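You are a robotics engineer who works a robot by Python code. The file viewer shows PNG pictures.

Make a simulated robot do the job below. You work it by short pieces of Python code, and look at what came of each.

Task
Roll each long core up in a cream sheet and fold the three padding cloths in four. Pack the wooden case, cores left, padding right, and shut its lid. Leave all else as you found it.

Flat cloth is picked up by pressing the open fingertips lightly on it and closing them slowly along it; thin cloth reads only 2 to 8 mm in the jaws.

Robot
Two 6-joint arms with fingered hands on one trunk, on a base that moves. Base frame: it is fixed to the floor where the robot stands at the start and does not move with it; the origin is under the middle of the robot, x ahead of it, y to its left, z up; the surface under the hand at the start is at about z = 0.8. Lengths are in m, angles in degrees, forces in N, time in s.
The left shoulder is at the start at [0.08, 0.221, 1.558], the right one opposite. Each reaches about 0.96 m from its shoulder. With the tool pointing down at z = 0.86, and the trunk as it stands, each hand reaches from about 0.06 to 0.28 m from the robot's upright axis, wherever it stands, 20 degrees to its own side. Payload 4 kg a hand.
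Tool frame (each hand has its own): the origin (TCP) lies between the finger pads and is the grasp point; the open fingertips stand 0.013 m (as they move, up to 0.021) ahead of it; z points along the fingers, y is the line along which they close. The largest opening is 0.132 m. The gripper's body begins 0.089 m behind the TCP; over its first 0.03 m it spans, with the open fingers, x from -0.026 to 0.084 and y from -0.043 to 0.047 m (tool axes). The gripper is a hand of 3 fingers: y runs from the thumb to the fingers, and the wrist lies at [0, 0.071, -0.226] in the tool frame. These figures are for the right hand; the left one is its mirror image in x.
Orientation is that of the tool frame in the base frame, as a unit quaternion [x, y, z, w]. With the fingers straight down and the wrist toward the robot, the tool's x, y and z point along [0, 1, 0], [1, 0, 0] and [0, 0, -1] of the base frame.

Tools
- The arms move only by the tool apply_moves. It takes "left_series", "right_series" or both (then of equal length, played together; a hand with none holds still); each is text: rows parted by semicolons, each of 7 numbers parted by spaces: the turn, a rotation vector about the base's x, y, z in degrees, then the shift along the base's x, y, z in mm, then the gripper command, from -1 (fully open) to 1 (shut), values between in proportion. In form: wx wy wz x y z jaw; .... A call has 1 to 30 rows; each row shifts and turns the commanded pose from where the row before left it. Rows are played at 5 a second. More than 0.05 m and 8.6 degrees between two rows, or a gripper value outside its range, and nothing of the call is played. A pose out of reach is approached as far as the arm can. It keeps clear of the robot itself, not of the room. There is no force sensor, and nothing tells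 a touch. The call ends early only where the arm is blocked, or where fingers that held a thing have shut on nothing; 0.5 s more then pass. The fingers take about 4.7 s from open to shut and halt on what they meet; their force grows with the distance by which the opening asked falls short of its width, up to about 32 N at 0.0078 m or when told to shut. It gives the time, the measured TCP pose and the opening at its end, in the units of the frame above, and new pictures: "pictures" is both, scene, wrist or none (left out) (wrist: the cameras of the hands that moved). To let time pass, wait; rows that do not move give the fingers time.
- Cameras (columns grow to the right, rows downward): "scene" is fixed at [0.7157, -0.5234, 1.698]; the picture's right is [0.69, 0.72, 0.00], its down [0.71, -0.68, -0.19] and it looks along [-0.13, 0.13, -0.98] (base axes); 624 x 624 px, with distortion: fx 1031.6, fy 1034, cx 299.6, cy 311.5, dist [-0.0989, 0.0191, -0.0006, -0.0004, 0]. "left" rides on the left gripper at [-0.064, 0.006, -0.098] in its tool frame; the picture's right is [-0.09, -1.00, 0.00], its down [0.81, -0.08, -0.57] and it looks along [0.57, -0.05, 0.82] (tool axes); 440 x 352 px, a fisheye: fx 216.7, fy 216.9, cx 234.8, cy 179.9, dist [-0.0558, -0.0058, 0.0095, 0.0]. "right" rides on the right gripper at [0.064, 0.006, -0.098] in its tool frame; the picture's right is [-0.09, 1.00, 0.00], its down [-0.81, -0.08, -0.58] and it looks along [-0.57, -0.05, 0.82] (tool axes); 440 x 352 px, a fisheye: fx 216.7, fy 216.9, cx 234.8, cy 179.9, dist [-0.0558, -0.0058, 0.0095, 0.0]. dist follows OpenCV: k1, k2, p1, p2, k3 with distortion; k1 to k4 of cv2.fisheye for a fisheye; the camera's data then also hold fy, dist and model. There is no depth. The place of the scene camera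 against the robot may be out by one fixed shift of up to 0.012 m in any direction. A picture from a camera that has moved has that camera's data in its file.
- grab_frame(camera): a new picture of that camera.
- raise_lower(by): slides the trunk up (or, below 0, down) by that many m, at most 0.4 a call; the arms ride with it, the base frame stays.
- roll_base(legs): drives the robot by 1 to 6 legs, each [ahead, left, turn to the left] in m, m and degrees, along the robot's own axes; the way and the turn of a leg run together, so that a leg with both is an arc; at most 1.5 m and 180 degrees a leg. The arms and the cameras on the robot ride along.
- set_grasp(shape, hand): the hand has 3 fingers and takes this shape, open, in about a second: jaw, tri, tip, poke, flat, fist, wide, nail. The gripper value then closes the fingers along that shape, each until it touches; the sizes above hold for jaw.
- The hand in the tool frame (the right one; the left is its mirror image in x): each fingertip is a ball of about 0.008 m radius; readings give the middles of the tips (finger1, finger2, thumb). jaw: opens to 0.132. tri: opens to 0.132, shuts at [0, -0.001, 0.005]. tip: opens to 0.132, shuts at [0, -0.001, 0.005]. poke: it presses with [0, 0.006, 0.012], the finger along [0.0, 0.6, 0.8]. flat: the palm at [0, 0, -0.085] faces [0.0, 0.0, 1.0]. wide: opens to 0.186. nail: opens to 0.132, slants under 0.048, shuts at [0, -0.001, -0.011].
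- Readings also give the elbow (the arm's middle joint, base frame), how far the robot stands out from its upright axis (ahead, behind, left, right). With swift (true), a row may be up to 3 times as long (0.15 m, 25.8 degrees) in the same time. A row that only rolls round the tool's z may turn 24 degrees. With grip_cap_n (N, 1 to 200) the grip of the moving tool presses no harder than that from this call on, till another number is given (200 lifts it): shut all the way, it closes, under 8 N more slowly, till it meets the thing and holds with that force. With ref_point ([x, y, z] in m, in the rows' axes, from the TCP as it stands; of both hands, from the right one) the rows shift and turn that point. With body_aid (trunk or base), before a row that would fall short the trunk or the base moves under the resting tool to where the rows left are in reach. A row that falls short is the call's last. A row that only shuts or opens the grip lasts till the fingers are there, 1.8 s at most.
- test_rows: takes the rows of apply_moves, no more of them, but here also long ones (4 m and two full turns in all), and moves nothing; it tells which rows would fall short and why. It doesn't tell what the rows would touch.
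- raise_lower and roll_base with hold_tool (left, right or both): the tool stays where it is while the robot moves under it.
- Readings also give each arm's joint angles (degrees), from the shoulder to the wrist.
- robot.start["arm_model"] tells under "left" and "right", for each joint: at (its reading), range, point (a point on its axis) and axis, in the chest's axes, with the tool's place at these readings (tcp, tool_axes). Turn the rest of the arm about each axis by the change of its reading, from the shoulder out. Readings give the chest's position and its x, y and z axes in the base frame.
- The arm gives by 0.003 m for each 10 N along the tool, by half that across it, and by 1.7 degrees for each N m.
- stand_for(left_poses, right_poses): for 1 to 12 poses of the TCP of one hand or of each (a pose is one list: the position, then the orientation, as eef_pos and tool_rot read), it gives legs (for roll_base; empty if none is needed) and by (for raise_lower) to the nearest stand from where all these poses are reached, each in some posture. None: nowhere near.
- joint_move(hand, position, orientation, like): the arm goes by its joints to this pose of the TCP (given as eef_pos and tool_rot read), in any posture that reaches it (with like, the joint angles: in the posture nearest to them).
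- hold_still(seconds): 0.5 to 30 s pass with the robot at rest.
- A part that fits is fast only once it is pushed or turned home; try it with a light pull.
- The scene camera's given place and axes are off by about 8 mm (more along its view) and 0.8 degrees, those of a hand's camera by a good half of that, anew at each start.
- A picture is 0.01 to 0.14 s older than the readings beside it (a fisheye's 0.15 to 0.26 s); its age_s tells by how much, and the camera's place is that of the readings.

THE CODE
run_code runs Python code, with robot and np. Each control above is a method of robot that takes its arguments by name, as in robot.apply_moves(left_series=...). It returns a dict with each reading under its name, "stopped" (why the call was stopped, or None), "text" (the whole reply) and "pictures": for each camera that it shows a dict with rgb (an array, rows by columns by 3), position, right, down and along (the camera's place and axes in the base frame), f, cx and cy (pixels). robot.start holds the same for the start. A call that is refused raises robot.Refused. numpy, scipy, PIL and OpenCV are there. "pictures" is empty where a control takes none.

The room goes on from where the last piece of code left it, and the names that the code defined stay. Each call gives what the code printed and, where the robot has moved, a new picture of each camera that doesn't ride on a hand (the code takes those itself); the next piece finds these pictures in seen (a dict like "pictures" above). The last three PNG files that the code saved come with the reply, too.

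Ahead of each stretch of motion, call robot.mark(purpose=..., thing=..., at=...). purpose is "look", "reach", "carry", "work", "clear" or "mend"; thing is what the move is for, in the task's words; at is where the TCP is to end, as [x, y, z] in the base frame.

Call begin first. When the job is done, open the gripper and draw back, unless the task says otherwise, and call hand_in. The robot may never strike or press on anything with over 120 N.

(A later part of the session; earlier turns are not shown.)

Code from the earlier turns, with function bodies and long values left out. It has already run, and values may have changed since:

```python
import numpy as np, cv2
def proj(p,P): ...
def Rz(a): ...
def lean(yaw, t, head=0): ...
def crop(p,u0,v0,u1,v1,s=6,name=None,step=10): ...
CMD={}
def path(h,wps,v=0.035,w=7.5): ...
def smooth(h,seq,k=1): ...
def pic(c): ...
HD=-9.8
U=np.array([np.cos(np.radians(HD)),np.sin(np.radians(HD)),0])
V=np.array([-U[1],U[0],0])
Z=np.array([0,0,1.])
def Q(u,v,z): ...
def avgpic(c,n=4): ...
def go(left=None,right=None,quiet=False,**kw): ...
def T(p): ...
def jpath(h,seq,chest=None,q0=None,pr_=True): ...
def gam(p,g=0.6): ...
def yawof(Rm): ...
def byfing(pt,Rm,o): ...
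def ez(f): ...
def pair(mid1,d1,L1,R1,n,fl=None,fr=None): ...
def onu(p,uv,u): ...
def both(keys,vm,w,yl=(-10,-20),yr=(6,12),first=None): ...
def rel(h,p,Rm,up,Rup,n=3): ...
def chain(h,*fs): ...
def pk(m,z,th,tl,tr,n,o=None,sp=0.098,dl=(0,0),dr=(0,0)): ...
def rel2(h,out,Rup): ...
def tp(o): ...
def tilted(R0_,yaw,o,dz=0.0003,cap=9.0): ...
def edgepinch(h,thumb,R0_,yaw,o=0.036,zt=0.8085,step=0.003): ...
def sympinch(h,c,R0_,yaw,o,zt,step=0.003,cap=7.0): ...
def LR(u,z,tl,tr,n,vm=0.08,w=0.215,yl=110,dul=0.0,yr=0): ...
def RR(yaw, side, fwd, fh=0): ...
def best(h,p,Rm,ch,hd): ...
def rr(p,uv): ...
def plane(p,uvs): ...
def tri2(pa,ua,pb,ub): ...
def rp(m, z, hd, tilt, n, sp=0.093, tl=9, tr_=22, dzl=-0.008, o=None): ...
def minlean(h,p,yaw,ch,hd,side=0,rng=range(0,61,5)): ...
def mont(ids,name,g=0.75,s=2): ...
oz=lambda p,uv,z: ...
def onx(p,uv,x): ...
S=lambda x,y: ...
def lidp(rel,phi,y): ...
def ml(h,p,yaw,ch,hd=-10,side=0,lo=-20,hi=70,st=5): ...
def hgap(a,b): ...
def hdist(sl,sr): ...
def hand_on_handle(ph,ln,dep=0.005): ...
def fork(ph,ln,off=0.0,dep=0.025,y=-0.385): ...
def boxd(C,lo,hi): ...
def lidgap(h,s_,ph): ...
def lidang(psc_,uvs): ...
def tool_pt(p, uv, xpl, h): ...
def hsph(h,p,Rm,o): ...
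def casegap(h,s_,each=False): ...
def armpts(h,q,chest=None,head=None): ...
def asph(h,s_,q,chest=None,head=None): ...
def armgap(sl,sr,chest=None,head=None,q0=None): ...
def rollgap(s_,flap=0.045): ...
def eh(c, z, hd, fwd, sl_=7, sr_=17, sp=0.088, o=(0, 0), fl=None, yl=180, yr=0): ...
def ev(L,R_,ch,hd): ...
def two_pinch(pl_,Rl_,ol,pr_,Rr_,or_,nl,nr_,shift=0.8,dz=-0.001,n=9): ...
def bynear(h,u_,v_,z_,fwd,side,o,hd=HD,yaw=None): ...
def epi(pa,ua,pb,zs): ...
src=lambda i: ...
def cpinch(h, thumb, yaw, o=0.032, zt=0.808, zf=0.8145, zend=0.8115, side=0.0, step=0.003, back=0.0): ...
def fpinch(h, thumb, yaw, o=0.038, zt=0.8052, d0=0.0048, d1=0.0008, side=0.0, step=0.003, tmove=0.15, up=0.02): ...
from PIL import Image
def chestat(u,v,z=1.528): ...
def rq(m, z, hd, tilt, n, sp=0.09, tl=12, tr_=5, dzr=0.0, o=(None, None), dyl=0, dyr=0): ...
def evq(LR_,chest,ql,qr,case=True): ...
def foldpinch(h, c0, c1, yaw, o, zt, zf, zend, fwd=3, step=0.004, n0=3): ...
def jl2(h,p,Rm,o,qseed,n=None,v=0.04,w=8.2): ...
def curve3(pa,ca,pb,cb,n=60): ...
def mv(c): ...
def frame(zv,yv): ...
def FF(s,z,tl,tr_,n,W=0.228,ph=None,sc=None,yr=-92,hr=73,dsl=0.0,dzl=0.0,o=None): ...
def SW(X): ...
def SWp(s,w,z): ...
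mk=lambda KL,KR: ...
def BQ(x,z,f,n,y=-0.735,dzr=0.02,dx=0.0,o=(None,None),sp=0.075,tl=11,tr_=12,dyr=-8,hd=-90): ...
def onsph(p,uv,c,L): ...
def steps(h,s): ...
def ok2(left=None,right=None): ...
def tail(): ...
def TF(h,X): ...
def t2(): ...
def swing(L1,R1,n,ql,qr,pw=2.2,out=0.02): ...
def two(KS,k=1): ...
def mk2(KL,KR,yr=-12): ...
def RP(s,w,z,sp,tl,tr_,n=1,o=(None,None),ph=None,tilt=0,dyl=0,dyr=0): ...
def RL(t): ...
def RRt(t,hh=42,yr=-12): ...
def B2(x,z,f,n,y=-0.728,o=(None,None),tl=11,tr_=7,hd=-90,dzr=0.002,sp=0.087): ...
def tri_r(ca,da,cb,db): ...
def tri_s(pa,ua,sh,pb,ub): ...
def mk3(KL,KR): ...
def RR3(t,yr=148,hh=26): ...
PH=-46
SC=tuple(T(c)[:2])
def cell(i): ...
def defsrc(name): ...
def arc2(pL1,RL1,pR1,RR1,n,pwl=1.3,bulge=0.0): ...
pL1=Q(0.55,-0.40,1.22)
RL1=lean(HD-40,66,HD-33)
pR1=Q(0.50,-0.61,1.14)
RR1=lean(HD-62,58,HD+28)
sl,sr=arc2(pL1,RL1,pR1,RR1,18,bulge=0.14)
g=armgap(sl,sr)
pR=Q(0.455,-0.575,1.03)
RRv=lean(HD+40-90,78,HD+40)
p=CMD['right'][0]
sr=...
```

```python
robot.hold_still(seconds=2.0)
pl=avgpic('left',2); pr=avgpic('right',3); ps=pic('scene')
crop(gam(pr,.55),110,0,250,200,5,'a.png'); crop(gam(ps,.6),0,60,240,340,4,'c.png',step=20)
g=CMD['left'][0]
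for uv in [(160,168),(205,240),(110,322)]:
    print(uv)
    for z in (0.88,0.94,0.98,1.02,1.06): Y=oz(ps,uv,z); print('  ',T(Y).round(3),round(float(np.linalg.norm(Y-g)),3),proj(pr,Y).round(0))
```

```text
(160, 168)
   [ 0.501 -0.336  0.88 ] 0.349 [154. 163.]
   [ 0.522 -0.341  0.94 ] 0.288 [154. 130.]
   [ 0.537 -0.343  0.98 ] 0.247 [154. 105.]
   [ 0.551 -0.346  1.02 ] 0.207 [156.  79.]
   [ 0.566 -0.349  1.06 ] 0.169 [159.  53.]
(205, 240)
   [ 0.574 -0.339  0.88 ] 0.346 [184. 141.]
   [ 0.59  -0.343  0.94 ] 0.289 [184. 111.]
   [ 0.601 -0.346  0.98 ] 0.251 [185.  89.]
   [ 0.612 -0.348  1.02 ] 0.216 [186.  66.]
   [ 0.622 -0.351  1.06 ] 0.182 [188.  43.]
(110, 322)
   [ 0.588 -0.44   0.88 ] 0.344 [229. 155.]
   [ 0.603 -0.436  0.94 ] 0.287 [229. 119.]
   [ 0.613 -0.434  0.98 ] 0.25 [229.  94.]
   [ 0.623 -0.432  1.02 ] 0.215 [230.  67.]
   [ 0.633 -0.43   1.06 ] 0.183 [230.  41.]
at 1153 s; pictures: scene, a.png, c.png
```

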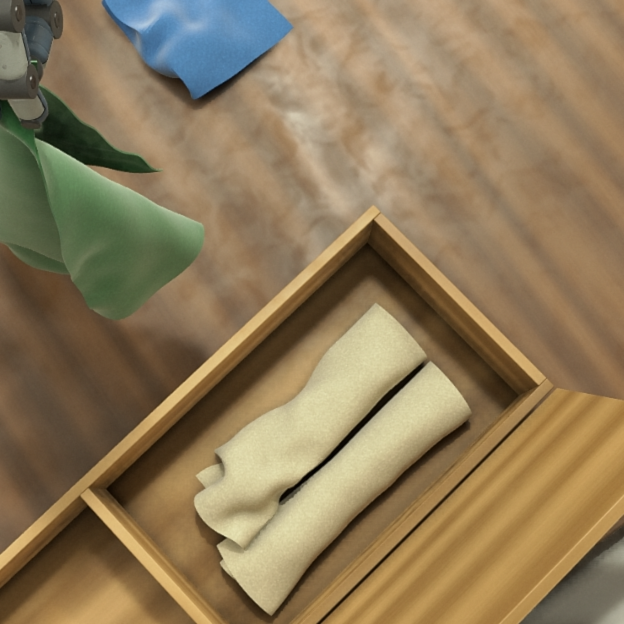

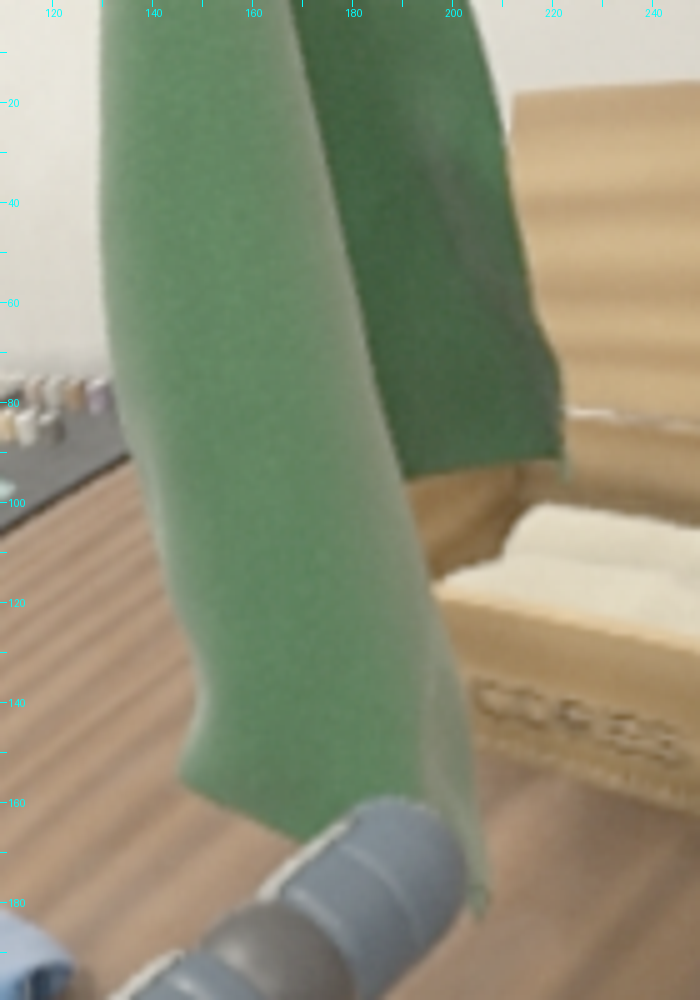

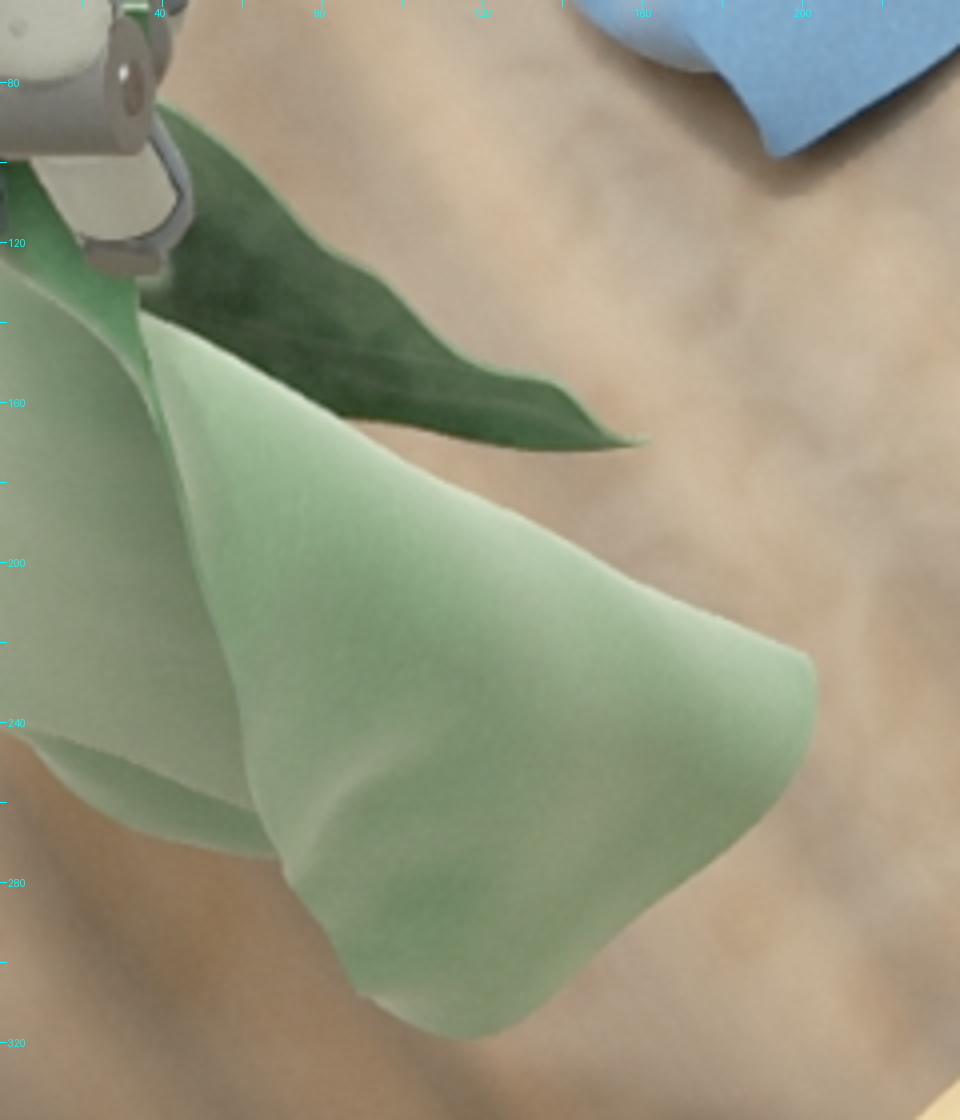

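```python
g=CMD['left'][0]
for nm,us,ur in [('B',(90,308),(222.5,95)),('bulge',(122,319),(221,91)),('edge',(72,282),(221,72)),('edge2',(61,245),(213,48))]:
    X,e=tri2(ps,us,pr,ur); print(nm,T(X).round(3),round(e,4),round(float(np.linalg.norm(X-g)),3),TF('right',X))
crop(gam(pr,.5),195,40,245,110,12,'a.png',step=5)
PRa=pr
```

```text
B [ 0.596 -0.439  0.986] 0.0024 0.241 [[-0.0021 -0.0141  0.2002]]
bulge [ 0.613 -0.423  0.983] 0.0064 0.246 [[-0.0007 -0.0153  0.2237]]
edge [ 0.588 -0.441  1.024] 0.0088 0.203 [[ 0.0337 -0.017   0.1851]]
edge2 [ 0.579 -0.435  1.061] 0.0189 0.165 [[ 0.0688 -0.0274  0.1741]]
at 1153 s; pictures: a.png
```

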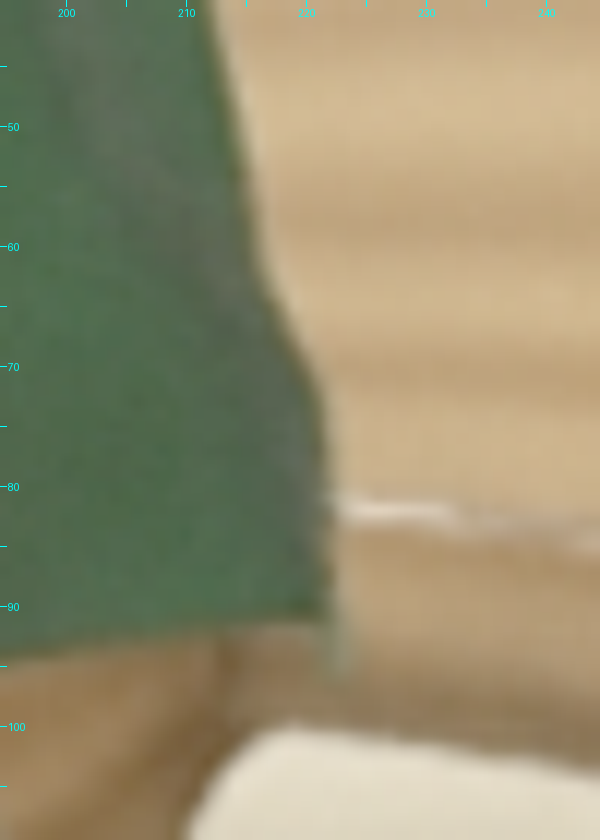

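```python
XB=Q(0.596,-0.439,0.986)
RRv=lean(HD+46-90,82,HD+46); pR=XB+RRv@np.array([0.012,0.002,-0.042])
sr=smooth('right',path('right',[(CMD['right'][0]*0.5+pR*0.5-0.012*V+0.012*U,lean(HD+43-90,80,HD+43),0.03,4),(pR,RRv,0.028,5)]),1)
_=jpath('right',sr[-1:]); print(min(casegap('right',s) for s in sr), armgap([CMD['left']]*len(sr),sr).min())
robot.mark(purpose='reach',thing='green padding cloth corner',at=pR.tolist())
if ok2(None,sr):
    r=go(None,sr); robot.hold_still(seconds=1.0)
    pr=avgpic('right',4); ps=avgpic('scene',2)
    crop(gam(pr,.5),150,20,310,210,5,'a.png'); crop(gam(ps,.6),0,180,200,360,5,'c.png',step=20)
```

```text
[ 0.57  -0.469  1.004] [11, 6, 0, 69, 82, -95, -11] 0.000
0.13040962085484747 0.163
9 rows: every row is in reach
right fingertips at the last pose, as now bent (base frame): [[0.501, -0.576, 1.013], [0.498, -0.579, 0.989], [0.467, -0.536, 1.001]]
t 1155.0 stopped None base [-0.0699, -0.3782, -9.5] chest z 1.5282
left [ 0.4721 -0.4864  1.2203] err mm [-1.8  1.4  0.3] ang 0.3 open 0.0023 q [-25, 6, 0, 129, -1, -109, -13]
right [ 0.4805 -0.5606  1.0013] err mm [-1.  -1.4 -2.4] ang 0.3 open 0.0282 q [11, 5, 0, 70, 82, -95, -10]
at 1157 s; pictures: scene, a.png, c.png
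```

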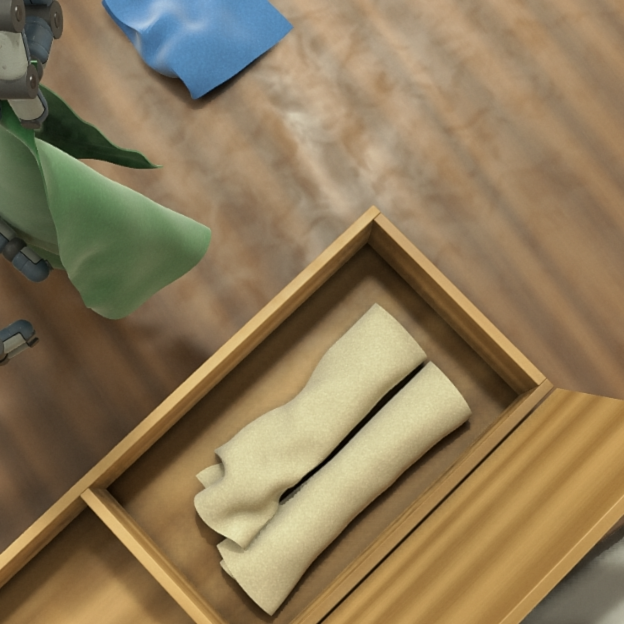

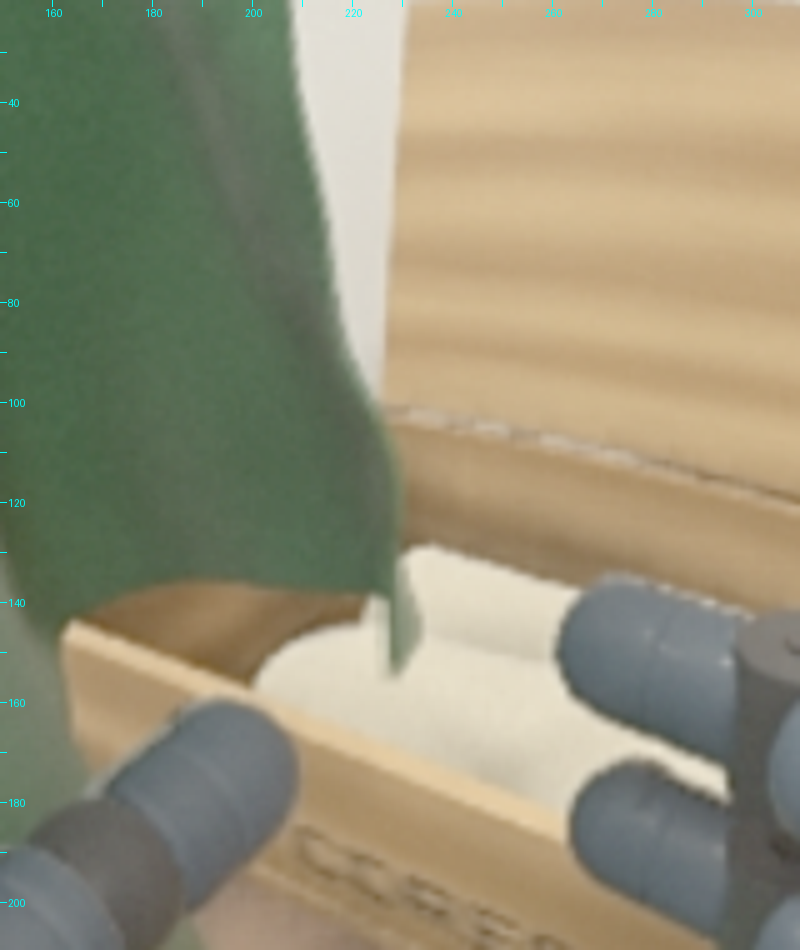

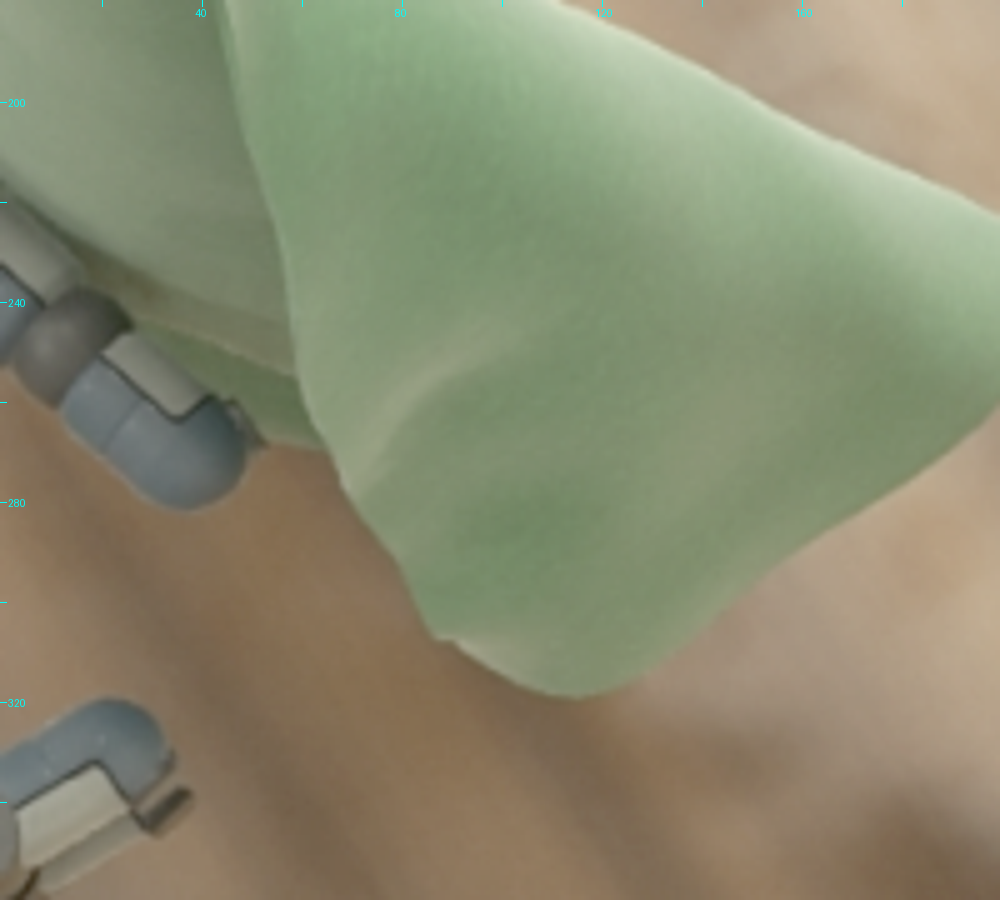

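```python
for nm,us,ur in [('B',(87,307),(228,155)),('bulge',(116,319),(233.5,145)),('edge',(68,276),(228,108))]:
    X,e=tri2(ps,us,pr,ur); print(nm,T(X).round(3),round(e,4),TF('right',X))
X,e=tri2(PRa,(222.7,96),pr,(228,155)); print(round(e,4),TF('right',X))
```

```text
B [ 0.593 -0.44   0.986] 0.0036 [[-0.0126 -0.0036  0.0396]]
bulge [ 0.61  -0.427  0.98 ] 0.0039 [[-0.0155  0.0002  0.061 ]]
edge [ 0.586 -0.442  1.027] 0.0128 [[ 0.027  -0.0073  0.0269]]
0.0015 [[-0.0112 -0.0045  0.0367]]
at 1157 s; pictures: none, as the robot has not moved
```

```python
p,Rm,_=CMD['right']; dv=Rm@np.array([0.003,-0.003,0.048])
sr=path('right',[(p+dv,None,0.024,5),(None,None,0.0,4),(None,None,None,2)])
robot.mark(purpose='reach',thing='green padding cloth corner',at=(p+dv).tolist())
if ok2(None,sr):
    r=go(None,sr); pr=avgpic('right',3); crop(gam(pr,.5),150,60,310,240,5,'a.png')
```

```text
11 rows: every row is in reach
right fingertips at the last pose, as now bent (base frame): [[0.536, -0.542, 1.009], [0.533, -0.546, 0.986], [0.507, -0.508, 0.998]]
t 1160.7 stopped None base [-0.0699, -0.3782, -9.5] chest z 1.5282
left [ 0.4722 -0.4863  1.2202] err mm [-1.7  1.5  0.2] ang 0.3 open 0.0023 q [-25, 6, 0, 129, -1, -109, -13]
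right [ 0.5174 -0.5294  0.998 ] err mm [-1.1 -0.9 -2. ] ang 0.2 open 0.0049 q [5, 9, 0, 64, 84, -89, -12]
at 1162 s; pictures: scene, a.png
```

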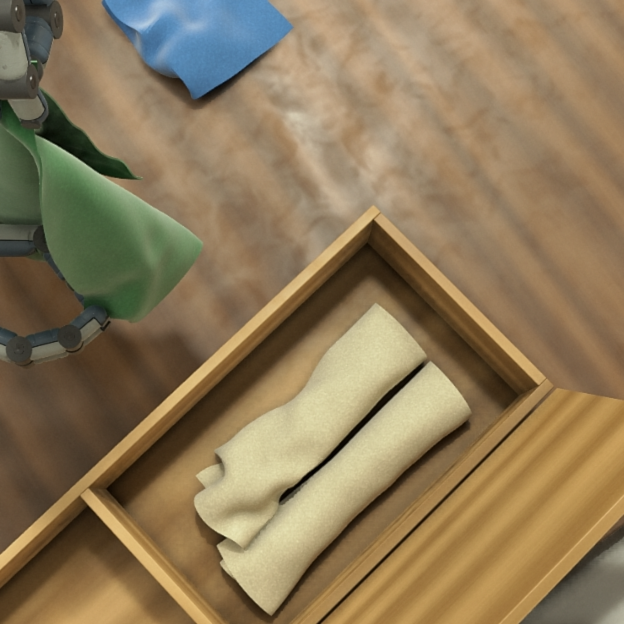

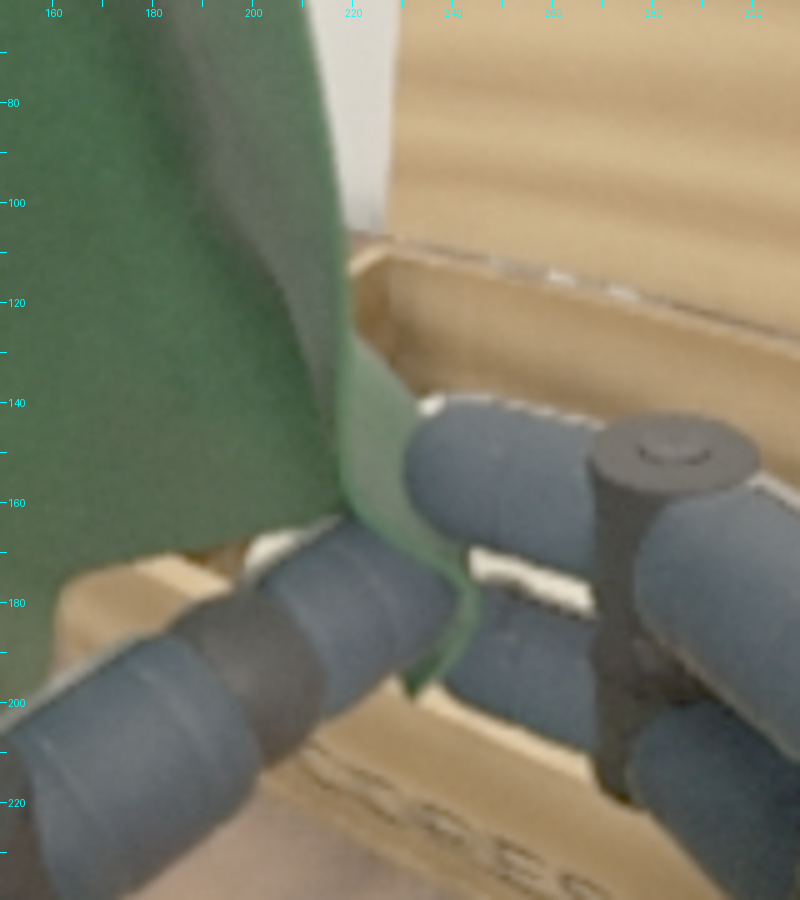

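```python
pl=avgpic('left',3); print(proj(pl,CMD['right'][0]), np.linalg.norm(CMD['right'][0]-CMD['left'][0]))
crop(gam(pl,.55),190,30,440,240,4,'a.png',step=20)
print(defsrc('SWp')); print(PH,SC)
```

```text
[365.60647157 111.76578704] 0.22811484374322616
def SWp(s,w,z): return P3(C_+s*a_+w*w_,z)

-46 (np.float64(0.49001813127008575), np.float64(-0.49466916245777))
at 1168 s; pictures: a.png
```

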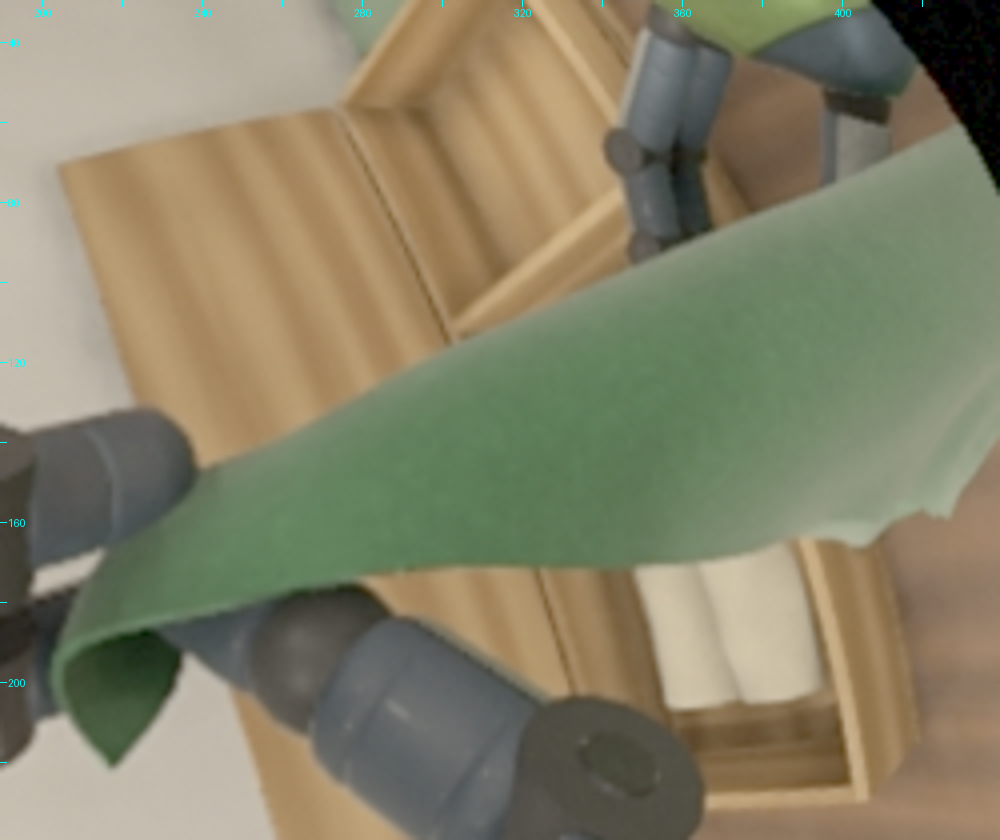

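```python
PH=-48; SC=(0.475,-0.46); C_=Q(*SC,0); a_=Rz(HD+PH)@np.array([1,0,0.]); w_=Rz(HD+PH+90)@np.array([1,0,0.])
def FG(s,z,tl,tr_,n,W=0.228,yl=95,hl=0,yr=-24,hr=72,o=None):
    c=Q(SC[0],SC[1],z)+s*a_
    return (c+W/2*w_,lean(HD+PH+yl,tl,HD+PH+hl),o,n),(c-W/2*w_,lean(HD+PH+yr,tr_,HD+PH+hr),o,n)
L1,R1=FG(-0.062,1.095,54,28,1)
sl,sr=swing(L1,R1,18,[-10,0,0,110,-10,-100,70],[-2,-26,0,142,49,-99,79])
_=jpath('left',sl[::3]+sl[-1:]); _=jpath('right',sr[::3]+sr[-1:]); g=armgap(sl,sr); print(g.min(),min(casegap('right',s) for s in sr)); print(ok2(sl,sr))
sv={h:list(CMD[h]) for h in CMD}
CMD['left']=list(sl[-1]); CMD['right']=list(sr[-1])
s2l,s2r=two([FG(-0.066,1.068,48,28,3),FG(-0.025,1.046,42,26,3),FG(0.035,0.99,32,24,4),FG(0.092,0.94,26,22,4),FG(0.088,0.89,24,20,2),FG(0.0,0.83,22,18,4),FG(-0.02,0.824,20,16,1)])
for h in sv: CMD[h]=sv[h]
_=jpath('left',sl[::2]+s2l[::3]); print(armgap(sl+s2l,sr+s2r)[18:].min())
```

```text
[ 0.554 -0.399  1.22 ] [-24, 8, 0, 126, 3, -109, -10] 0.000
[ 0.574 -0.389  1.218] [-18, 12, 0, 122, 15, -112, 0] 0.000
[ 0.597 -0.366  1.206] [-11, 14, 0, 116, 28, -112, 9] 0.000
[ 0.608 -0.342  1.167] [-6, 14, 0, 109, 40, -109, 17] 0.000
[ 0.579 -0.336  1.123] [-3, 8, 0, 107, 50, -105, 26] 0.000
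[ 0.535 -0.337  1.099] [0, 2, 0, 109, 61, -102, 36] 0.000
[ 0.518 -0.338  1.095] [1, 0, 0, 108, 68, -101, 43] 0.000
[ 0.604 -0.433  1.   ] [6, 11, 0, 63, 82, -90, -8] 0.000
[ 0.6   -0.444  0.998] [6, 11, 0, 69, 76, -93, 6] 0.000
[ 0.565 -0.466  1.004] [8, 5, 0, 83, 70, -98, 20] 0.000
[ 0.496 -0.49   1.035] [10, -5, 0, 104, 66, -104, 38] 0.000
[ 0.423 -0.494  1.073] [9, -14, 0, 124, 62, -106, 55] 0.000
[ 0.367 -0.491  1.092] [4, -22, 0, 137, 55, -103, 69] 0.000
[ 0.349 -0.49   1.095] [-1, -25, 0, 141, 50, -100, 79] 0.000
0.13 0.10985632105769788
18 rows: every row is in reach
left fingertips at the last pose, as now bent (base frame): [[0.462, -0.425, 1.102], [0.454, -0.413, 1.082], [0.449, -0.422, 1.094]]
right fingertips at the last pose, as now bent (base frame): [[0.271, -0.547, 1.096], [0.25, -0.55, 1.085], [0.258, -0.538, 1.093]]
True
[ 0.554 -0.399  1.22 ] [-24, 8, 0, 126, 3, -109, -10] 0.000
[ 0.566 -0.394  1.219] [-20, 11, 0, 124, 11, -111, -3] 0.000
[ 0.581 -0.383  1.216] [-16, 13, 0, 121, 20, -112, 3] 0.000
[ 0.597 -0.366  1.206] [-11, 14, 0, 116, 28, -112, 9] 0.000
[ 0.608 -0.348  1.183] [-7, 14, 0, 111, 36, -110, 14] 0.000
[ 0.603 -0.338  1.151] [-4, 12, 0, 108, 43, -108, 19] 0.000
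[ 0.579 -0.336  1.123] [-3, 8, 0, 107, 50, -105, 26] 0.000
[ 0.549 -0.337  1.105] [-1, 4, 0, 108, 57, -103, 33] 0.000
[ 0.524 -0.337  1.096] [0, 0, 0, 109, 64, -102, 40] 0.000
[ 0.517 -0.337  1.086] [1, 0, 0, 108, 67, -101, 44] 0.000
[ 0.525 -0.345  1.061] [-2, 2, 0, 104, 62, -101, 47] 0.000
[ 0.553 -0.376  1.032] [-8, 9, 0, 94, 57, -98, 51] 0.000
[ 0.583 -0.41   0.99 ] [-13, 17, 0, 79, 52, -94, 52] 0.000
[ 0.612 -0.441  0.952] [-17, 26, 0, 60, 49, -87, 50] 0.000
[ 0.615 -0.445  0.893] [-17, 34, 0, 38, 49, -79, 42] 0.000
[ 0.574 -0.4    0.845] [-14, 27, 0, 42, 47, -80, 39] 0.000
0.144
at 1172 s; pictures: scene
```

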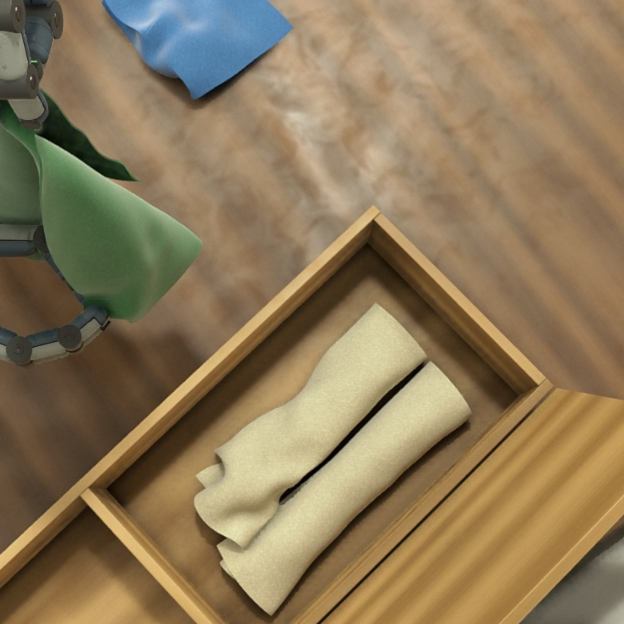

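```python
L1,R1=FG(-0.062,1.095,54,28,1,W=0.226)
sl,sr=swing(L1,R1,18,[-10,0,0,110,-10,-100,70],[-2,-26,0,142,49,-99,79])
robot.mark(purpose='work',thing='green padding cloth',at=L1[0].tolist())
if ok2(sl,sr):
    r=go(sl,sr); robot.hold_still(seconds=1.5)
    pl=avgpic('left',2); pr=avgpic('right',2); ps=pic('scene')
    Image.fromarray(np.hstack([gam(pl)['rgb'],gam(pr)['rgb']])).resize((1760,704),Image.LANCZOS).save('b.png')
```

```text
18 rows: every row is in reach
left fingertips at the last pose, as now bent (base frame): [[0.461, -0.425, 1.102], [0.453, -0.414, 1.082], [0.448, -0.423, 1.094]]
right fingertips at the last pose, as now bent (base frame): [[0.272, -0.547, 1.096], [0.251, -0.55, 1.085], [0.259, -0.537, 1.093]]
t 1177.3 stopped None base [-0.0699, -0.3782, -9.5] chest z 1.5282
left [ 0.4505 -0.4196  1.0953] err mm [-1.9  1.9  0.3] ang 0.4 open 0.0022 q [2, -2, 0, 110, 69, -101, 43]
right [ 0.2608 -0.5421  1.0933] err mm [-0.3 -0.2 -1.7] ang 0.3 open 0.0035 q [-2, -26, 0, 142, 49, -99, 79]
at 1182 s; pictures: scene, b.png
```

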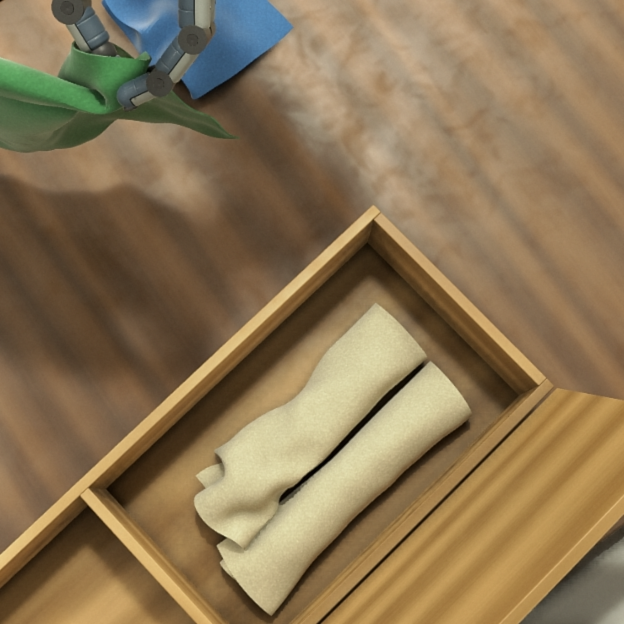

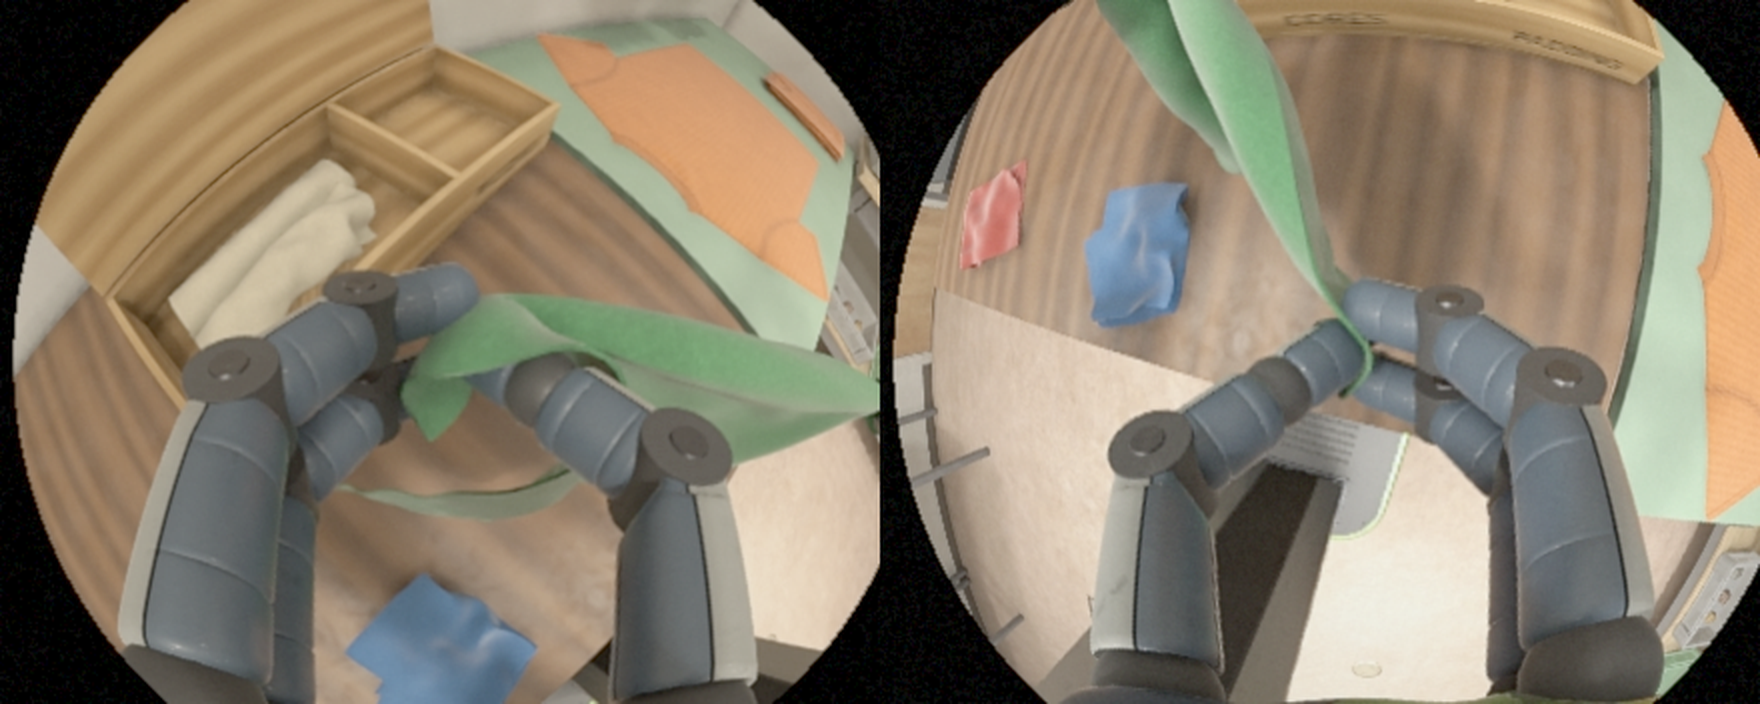

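```python
def SWof(X): d=np.asarray(X)-C_; return np.array([d@a_,d@w_,X[2]]).round(3)
X,e=tri2(ps,(236,138),pl,(171,244)); print('BL',SWof(X),T(X).round(3),e)
for uv in [(195,97),(292,27),(150,66)]: Y=oz(ps,uv,0.805); print('blue',SWof(Y),T(Y).round(3))
for uv in [(200,255),(245,258),(285,237)]:
    print(uv,[SWof(oz(pl,uv,z)).tolist() for z in (0.83,0.86)])
print(SWof(CMD['left'][0]),SWof(CMD['right'][0]))
```

```text
BL [-0.103  0.162  0.921] [ 0.527 -0.275  0.921] 0.000814389443030348
blue [-0.17   0.098  0.805] [ 0.434 -0.268  0.805]
blue [-0.259  0.168  0.805] [ 0.426 -0.155  0.805]
blue [-0.19   0.049  0.805] [ 0.385 -0.286  0.805]
(200, 255) [[-0.117, 0.127, 0.83], [-0.116, 0.127, 0.86]]
(245, 258) [[-0.114, 0.049, 0.83], [-0.113, 0.055, 0.86]]
(285, 237) [[-0.07, -0.022, 0.83], [-0.073, -0.01, 0.86]]
[-0.062  0.113  1.095] [-0.062 -0.113  1.095]
at 1182 s; pictures: none, as the robot has not moved
```

```python
for yl,hl,tl in [(140,-40,50),(150,-25,48),(160,-20,46),(150,-30,44)]:
    L1,R1=FG(-0.05,1.09,tl,28,9,W=0.226,yl=yl,hl=hl); s=path('left',[L1]); print(yl,hl,tl,end=' '); _=jpath('left',s[-1:])
L1,R1=FG(-0.05,1.09,48,28,9,W=0.226,yl=155,hl=-25)
sl,sr=two([(L1,R1)]); g=armgap(sl,sr); print(g.min())
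robot.mark(purpose='work',thing='green padding cloth',at=L1[0].tolist())
if ok2(sl,sr) and g.min()>0.012:
    r=go(sl,sr); robot.hold_still(seconds=1.5)
    pl=avgpic('left',2); pr=avgpic('right',2); ps=pic('scene')
    Image.fromarray(np.hstack([gam(pl)['rgb'],gam(pr)['rgb']])).resize((1760,704),Image.LANCZOS).save('b.png')
```

```text
140 -40 50 [ 0.526 -0.347  1.09 ] [4, 10, 0, 89, 90, -92, 99] 0.000
150 -25 48 [ 0.526 -0.347  1.09 ] [3, 3, 0, 99, 86, -80, 99] 0.000
160 -20 46 [ 0.526 -0.347  1.09 ] [1, -1, 0, 104, 81, -71, 106] 0.000
150 -30 44 [ 0.526 -0.347  1.09 ] [2, 5, 0, 99, 82, -82, 105] 0.000
0.169
9 rows: every row is in reach
left fingertips at the last pose, as now bent (base frame): [[0.469, -0.427, 1.084], [0.445, -0.43, 1.084], [0.457, -0.433, 1.092]]
right fingertips at the last pose, as now bent (base frame): [[0.279, -0.557, 1.09], [0.258, -0.558, 1.079], [0.266, -0.547, 1.087]]
t 1184.9 stopped None base [-0.0699, -0.3782, -9.5] chest z 1.5283
left [ 0.457  -0.4298  1.0899] err mm [-1.7  1.8 -0.1] ang 0.3 open 0.002 q [3, 0, 0, 102, 85, -78, 103]
right [ 0.2665 -0.5523  1.0877] err mm [-1.  -0.3 -2.3] ang 0.3 open 0.0035 q [1, -25, 0, 140, 50, -100, 77]
at 1189 s; pictures: scene, b.png
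```

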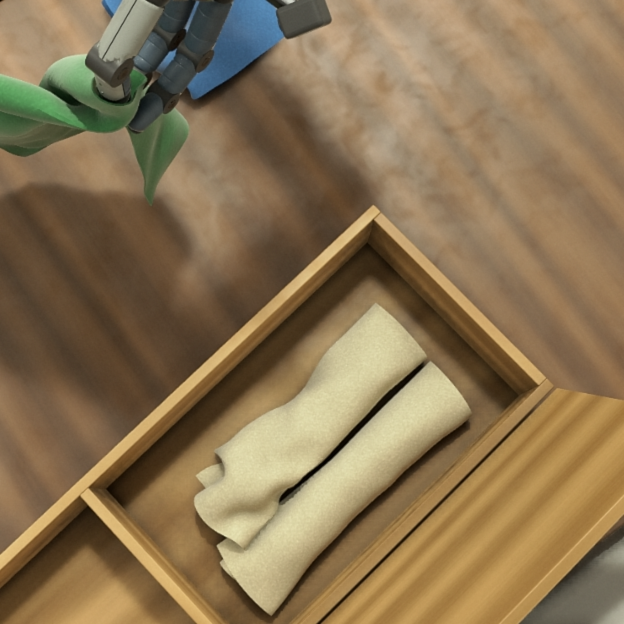

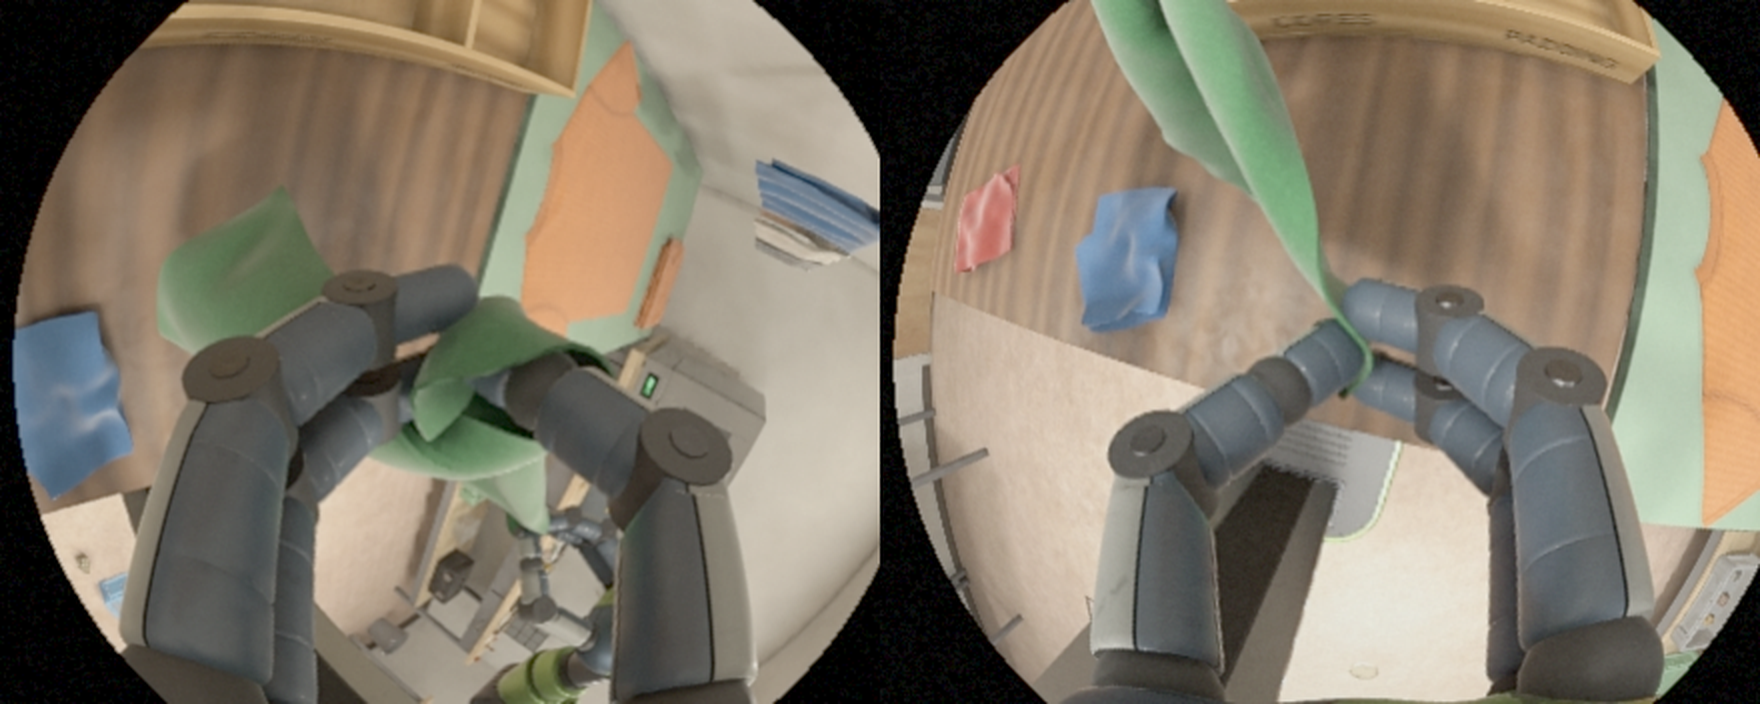

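```python
pR1=Q(0.545,-0.45,1.22); RR1=lean(HD-55,58,HD-5); pL1=Q(0.52,-0.305,1.06); RL1=lean(HD+15,68,HD-50)
sl,sr=arc2(pL1,RL1,pR1,RR1,16,pwl=1.0)
print(np.linalg.norm(pR1-pL1)); _=jpath('left',sl[::4]+sl[-1:]); _=jpath('right',sr[::4]+sr[-1:])
sv={h:list(CMD[h]) for h in CMD}; CMD['left']=list(sl[-1])
s2=smooth('left',path('left',[(Q(0.525,-0.32,1.04),None,0.035,4),(Q(0.50,-0.29,1.025),lean(HD+25,72,HD-50),0.04,3),(Q(0.47,-0.275,1.02),lean(HD+40,80,HD-50),0.03,4)]),1)
for h in sv: CMD[h]=sv[h]
g=armgap(sl+s2,sr+[sr[-1]]*len(s2)); print(g.min(),min(casegap('left',s) for s in sl+s2))
robot.mark(purpose='mend',thing='green padding cloth',at=pR1.tolist())
if ok2(sl+s2,sr+[sr[-1]]*len(s2)) and g.min()>0.012:
    r=go(sl+s2,sr+[sr[-1]]*len(s2)); robot.hold_still(seconds=2.0)
    pl=avgpic('left',3); pr=avgpic('right',2); ps=pic('scene')
    Image.fromarray(np.hstack([gam(pl)['rgb'],gam(pr)['rgb']])).resize((1760,704),Image.LANCZOS).save('b.png')
```

```text
0.21737065119284152
[ 0.525 -0.347  1.09 ] [3, 2, 0, 100, 85, -79, 97] 0.000
[ 0.524 -0.337  1.083] [3, 1, 0, 101, 82, -90, 73] 0.000
[ 0.522 -0.322  1.072] [5, 1, 0, 101, 76, -99, 47] 0.000
[ 0.521 -0.309  1.063] [7, -1, 0, 100, 67, -105, 19] 0.000
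[ 0.52  -0.305  1.06 ] [7, -1, 0, 101, 58, -105, -2] 0.000
[ 0.359 -0.499  1.092] [1, -24, 0, 140, 49, -100, 76] 0.000
[ 0.386 -0.508  1.127] [-2, -21, 0, 144, 42, -100, 73] 0.000
[ 0.46  -0.5    1.188] [-8, -7, 0, 143, 34, -106, 76] 0.000
[ 0.529 -0.463  1.217] [-16, 3, 0, 135, 23, -103, 72] 0.000
[ 0.545 -0.45   1.22 ] [-20, 3, 0, 133, 15, -98, 68] 0.000
0.136 0.16942863394449106
27 rows: every row is in reach
left fingertips at the last pose, as now bent (base frame): [[0.421, -0.351, 1.031], [0.419, -0.347, 1.007], [0.412, -0.351, 1.02]]
right fingertips at the last pose, as now bent (base frame): [[0.469, -0.536, 1.227], [0.456, -0.548, 1.211], [0.459, -0.533, 1.215]]
t 1196.7 stopped None base [-0.0699, -0.3782, -9.5] chest z 1.5282
left [ 0.4142 -0.3483  1.0199] err mm [-2.1  2.7 -0.1] ang 0.3 open 0.0286 q [19, -8, 0, 88, 79, -108, -6]
right [ 0.4598 -0.5358  1.2178] err mm [-0.7  0.4 -2.2] ang 0.4 open 0.0032 q [-21, 2, 0, 134, 14, -97, 68]
at 1202 s; pictures: scene, b.png
```

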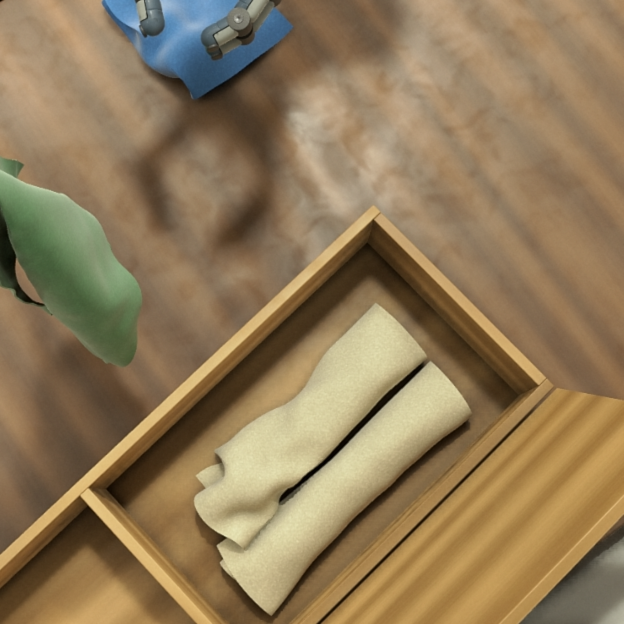

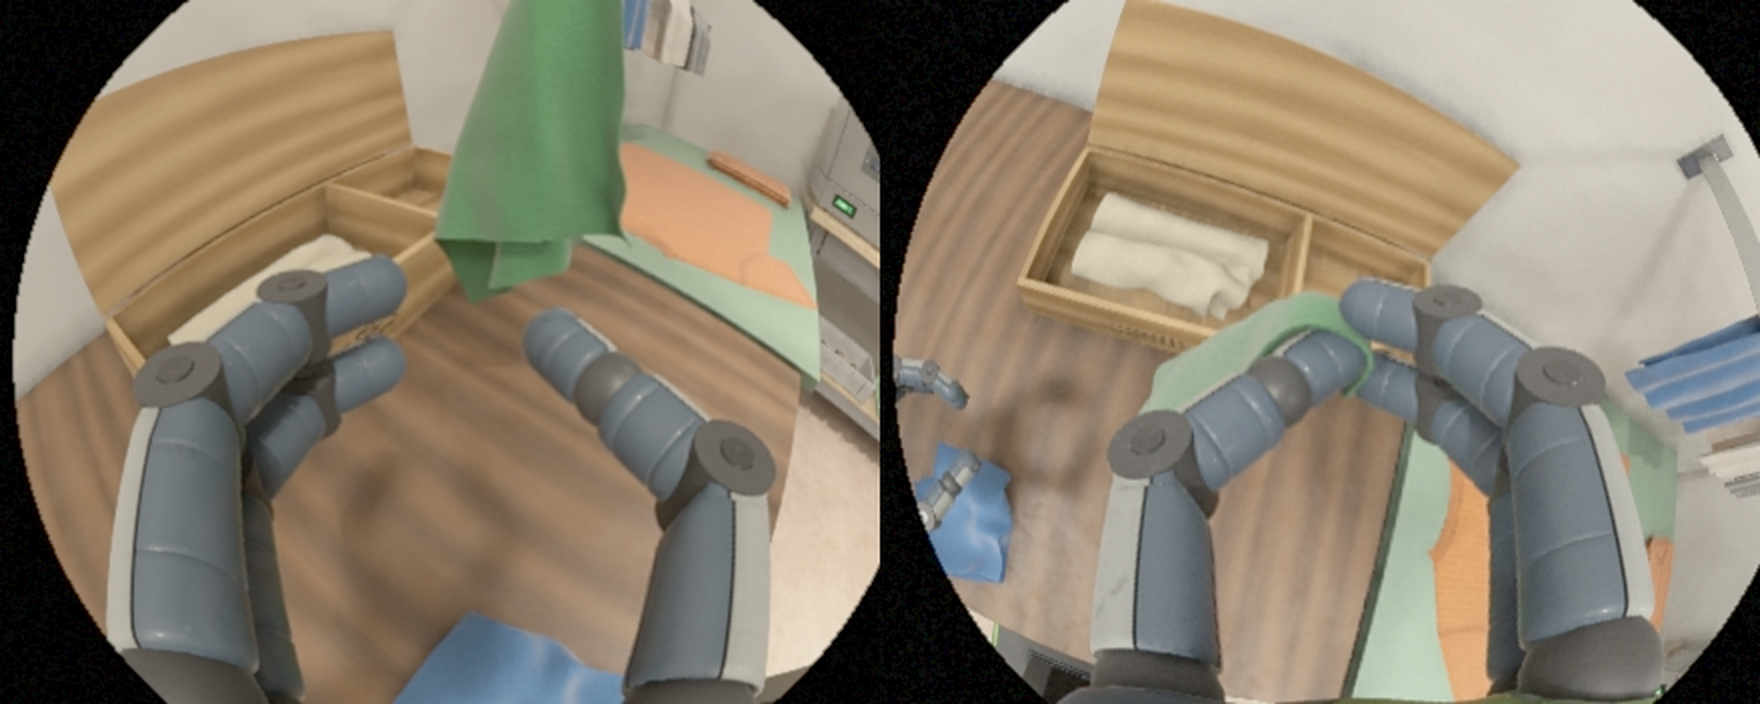

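```python
pl=avgpic('left',3); ps=avgpic('scene',2)
crop(gam(pl,.5),205,0,335,165,6,'a.png'); crop(gam(ps,.6),0,140,160,380,4,'c.png',step=20)
g=CMD['right'][0]
for nm,us,ul in [('A',(22,163),(314,120)),('bulge',(128,365),(219,119)),('mid',(65,195),(280,117))]:
    X,e=tri2(ps,us,pl,ul); print(nm,T(X).round(3),round(e,4),round(float(np.linalg.norm(X-g)),3))
for u,v,z,yw,t,hh in [(0.545,-0.45,1.22,-105,58,-55),(0.545,-0.45,1.22,-115,50,-45),(0.545,-0.50,1.22,-115,58,-50),(0.545,-0.45,1.22,-120,40,-30),(0.545,-0.45,1.22,-120,25,-20)]:
    s=path('right',[(Q(u,v,z),lean(HD+yw,t,HD+hh),None,10)]); print(u,v,z,yw,t,hh,end=' '); _=jpath('right',s[-1:])
```

```text
A [ 0.479 -0.425  0.994] 0.0033 0.237
bulge [ 0.632 -0.442  0.919] 0.0017 0.313
mid [ 0.514 -0.412  0.985] 0.0023 0.24
0.545 -0.45 1.22 -105 58 -55 [ 0.545 -0.45   1.22 ] [-38, 16, 0, 116, -27, -99, 115] 0.000
0.545 -0.45 1.22 -115 50 -45 [ 0.545 -0.45   1.22 ] [-34, 11, 0, 124, -19, -89, 125] 0.000
0.545 -0.5 1.22 -115 58 -50 [ 0.545 -0.5    1.22 ] [-32, 8, 0, 125, -25, -87, 119] 0.000
0.545 -0.45 1.22 -120 40 -30 [ 0.545 -0.45   1.22 ] [-28, 9, 0, 129, -4, -84, 131] 0.000
0.545 -0.45 1.22 -120 25 -20 [ 0.545 -0.45   1.22 ] [-19, 14, 0, 128, 13, -93, 137] 0.000
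at 1209 s; pictures: a.png, c.png
```

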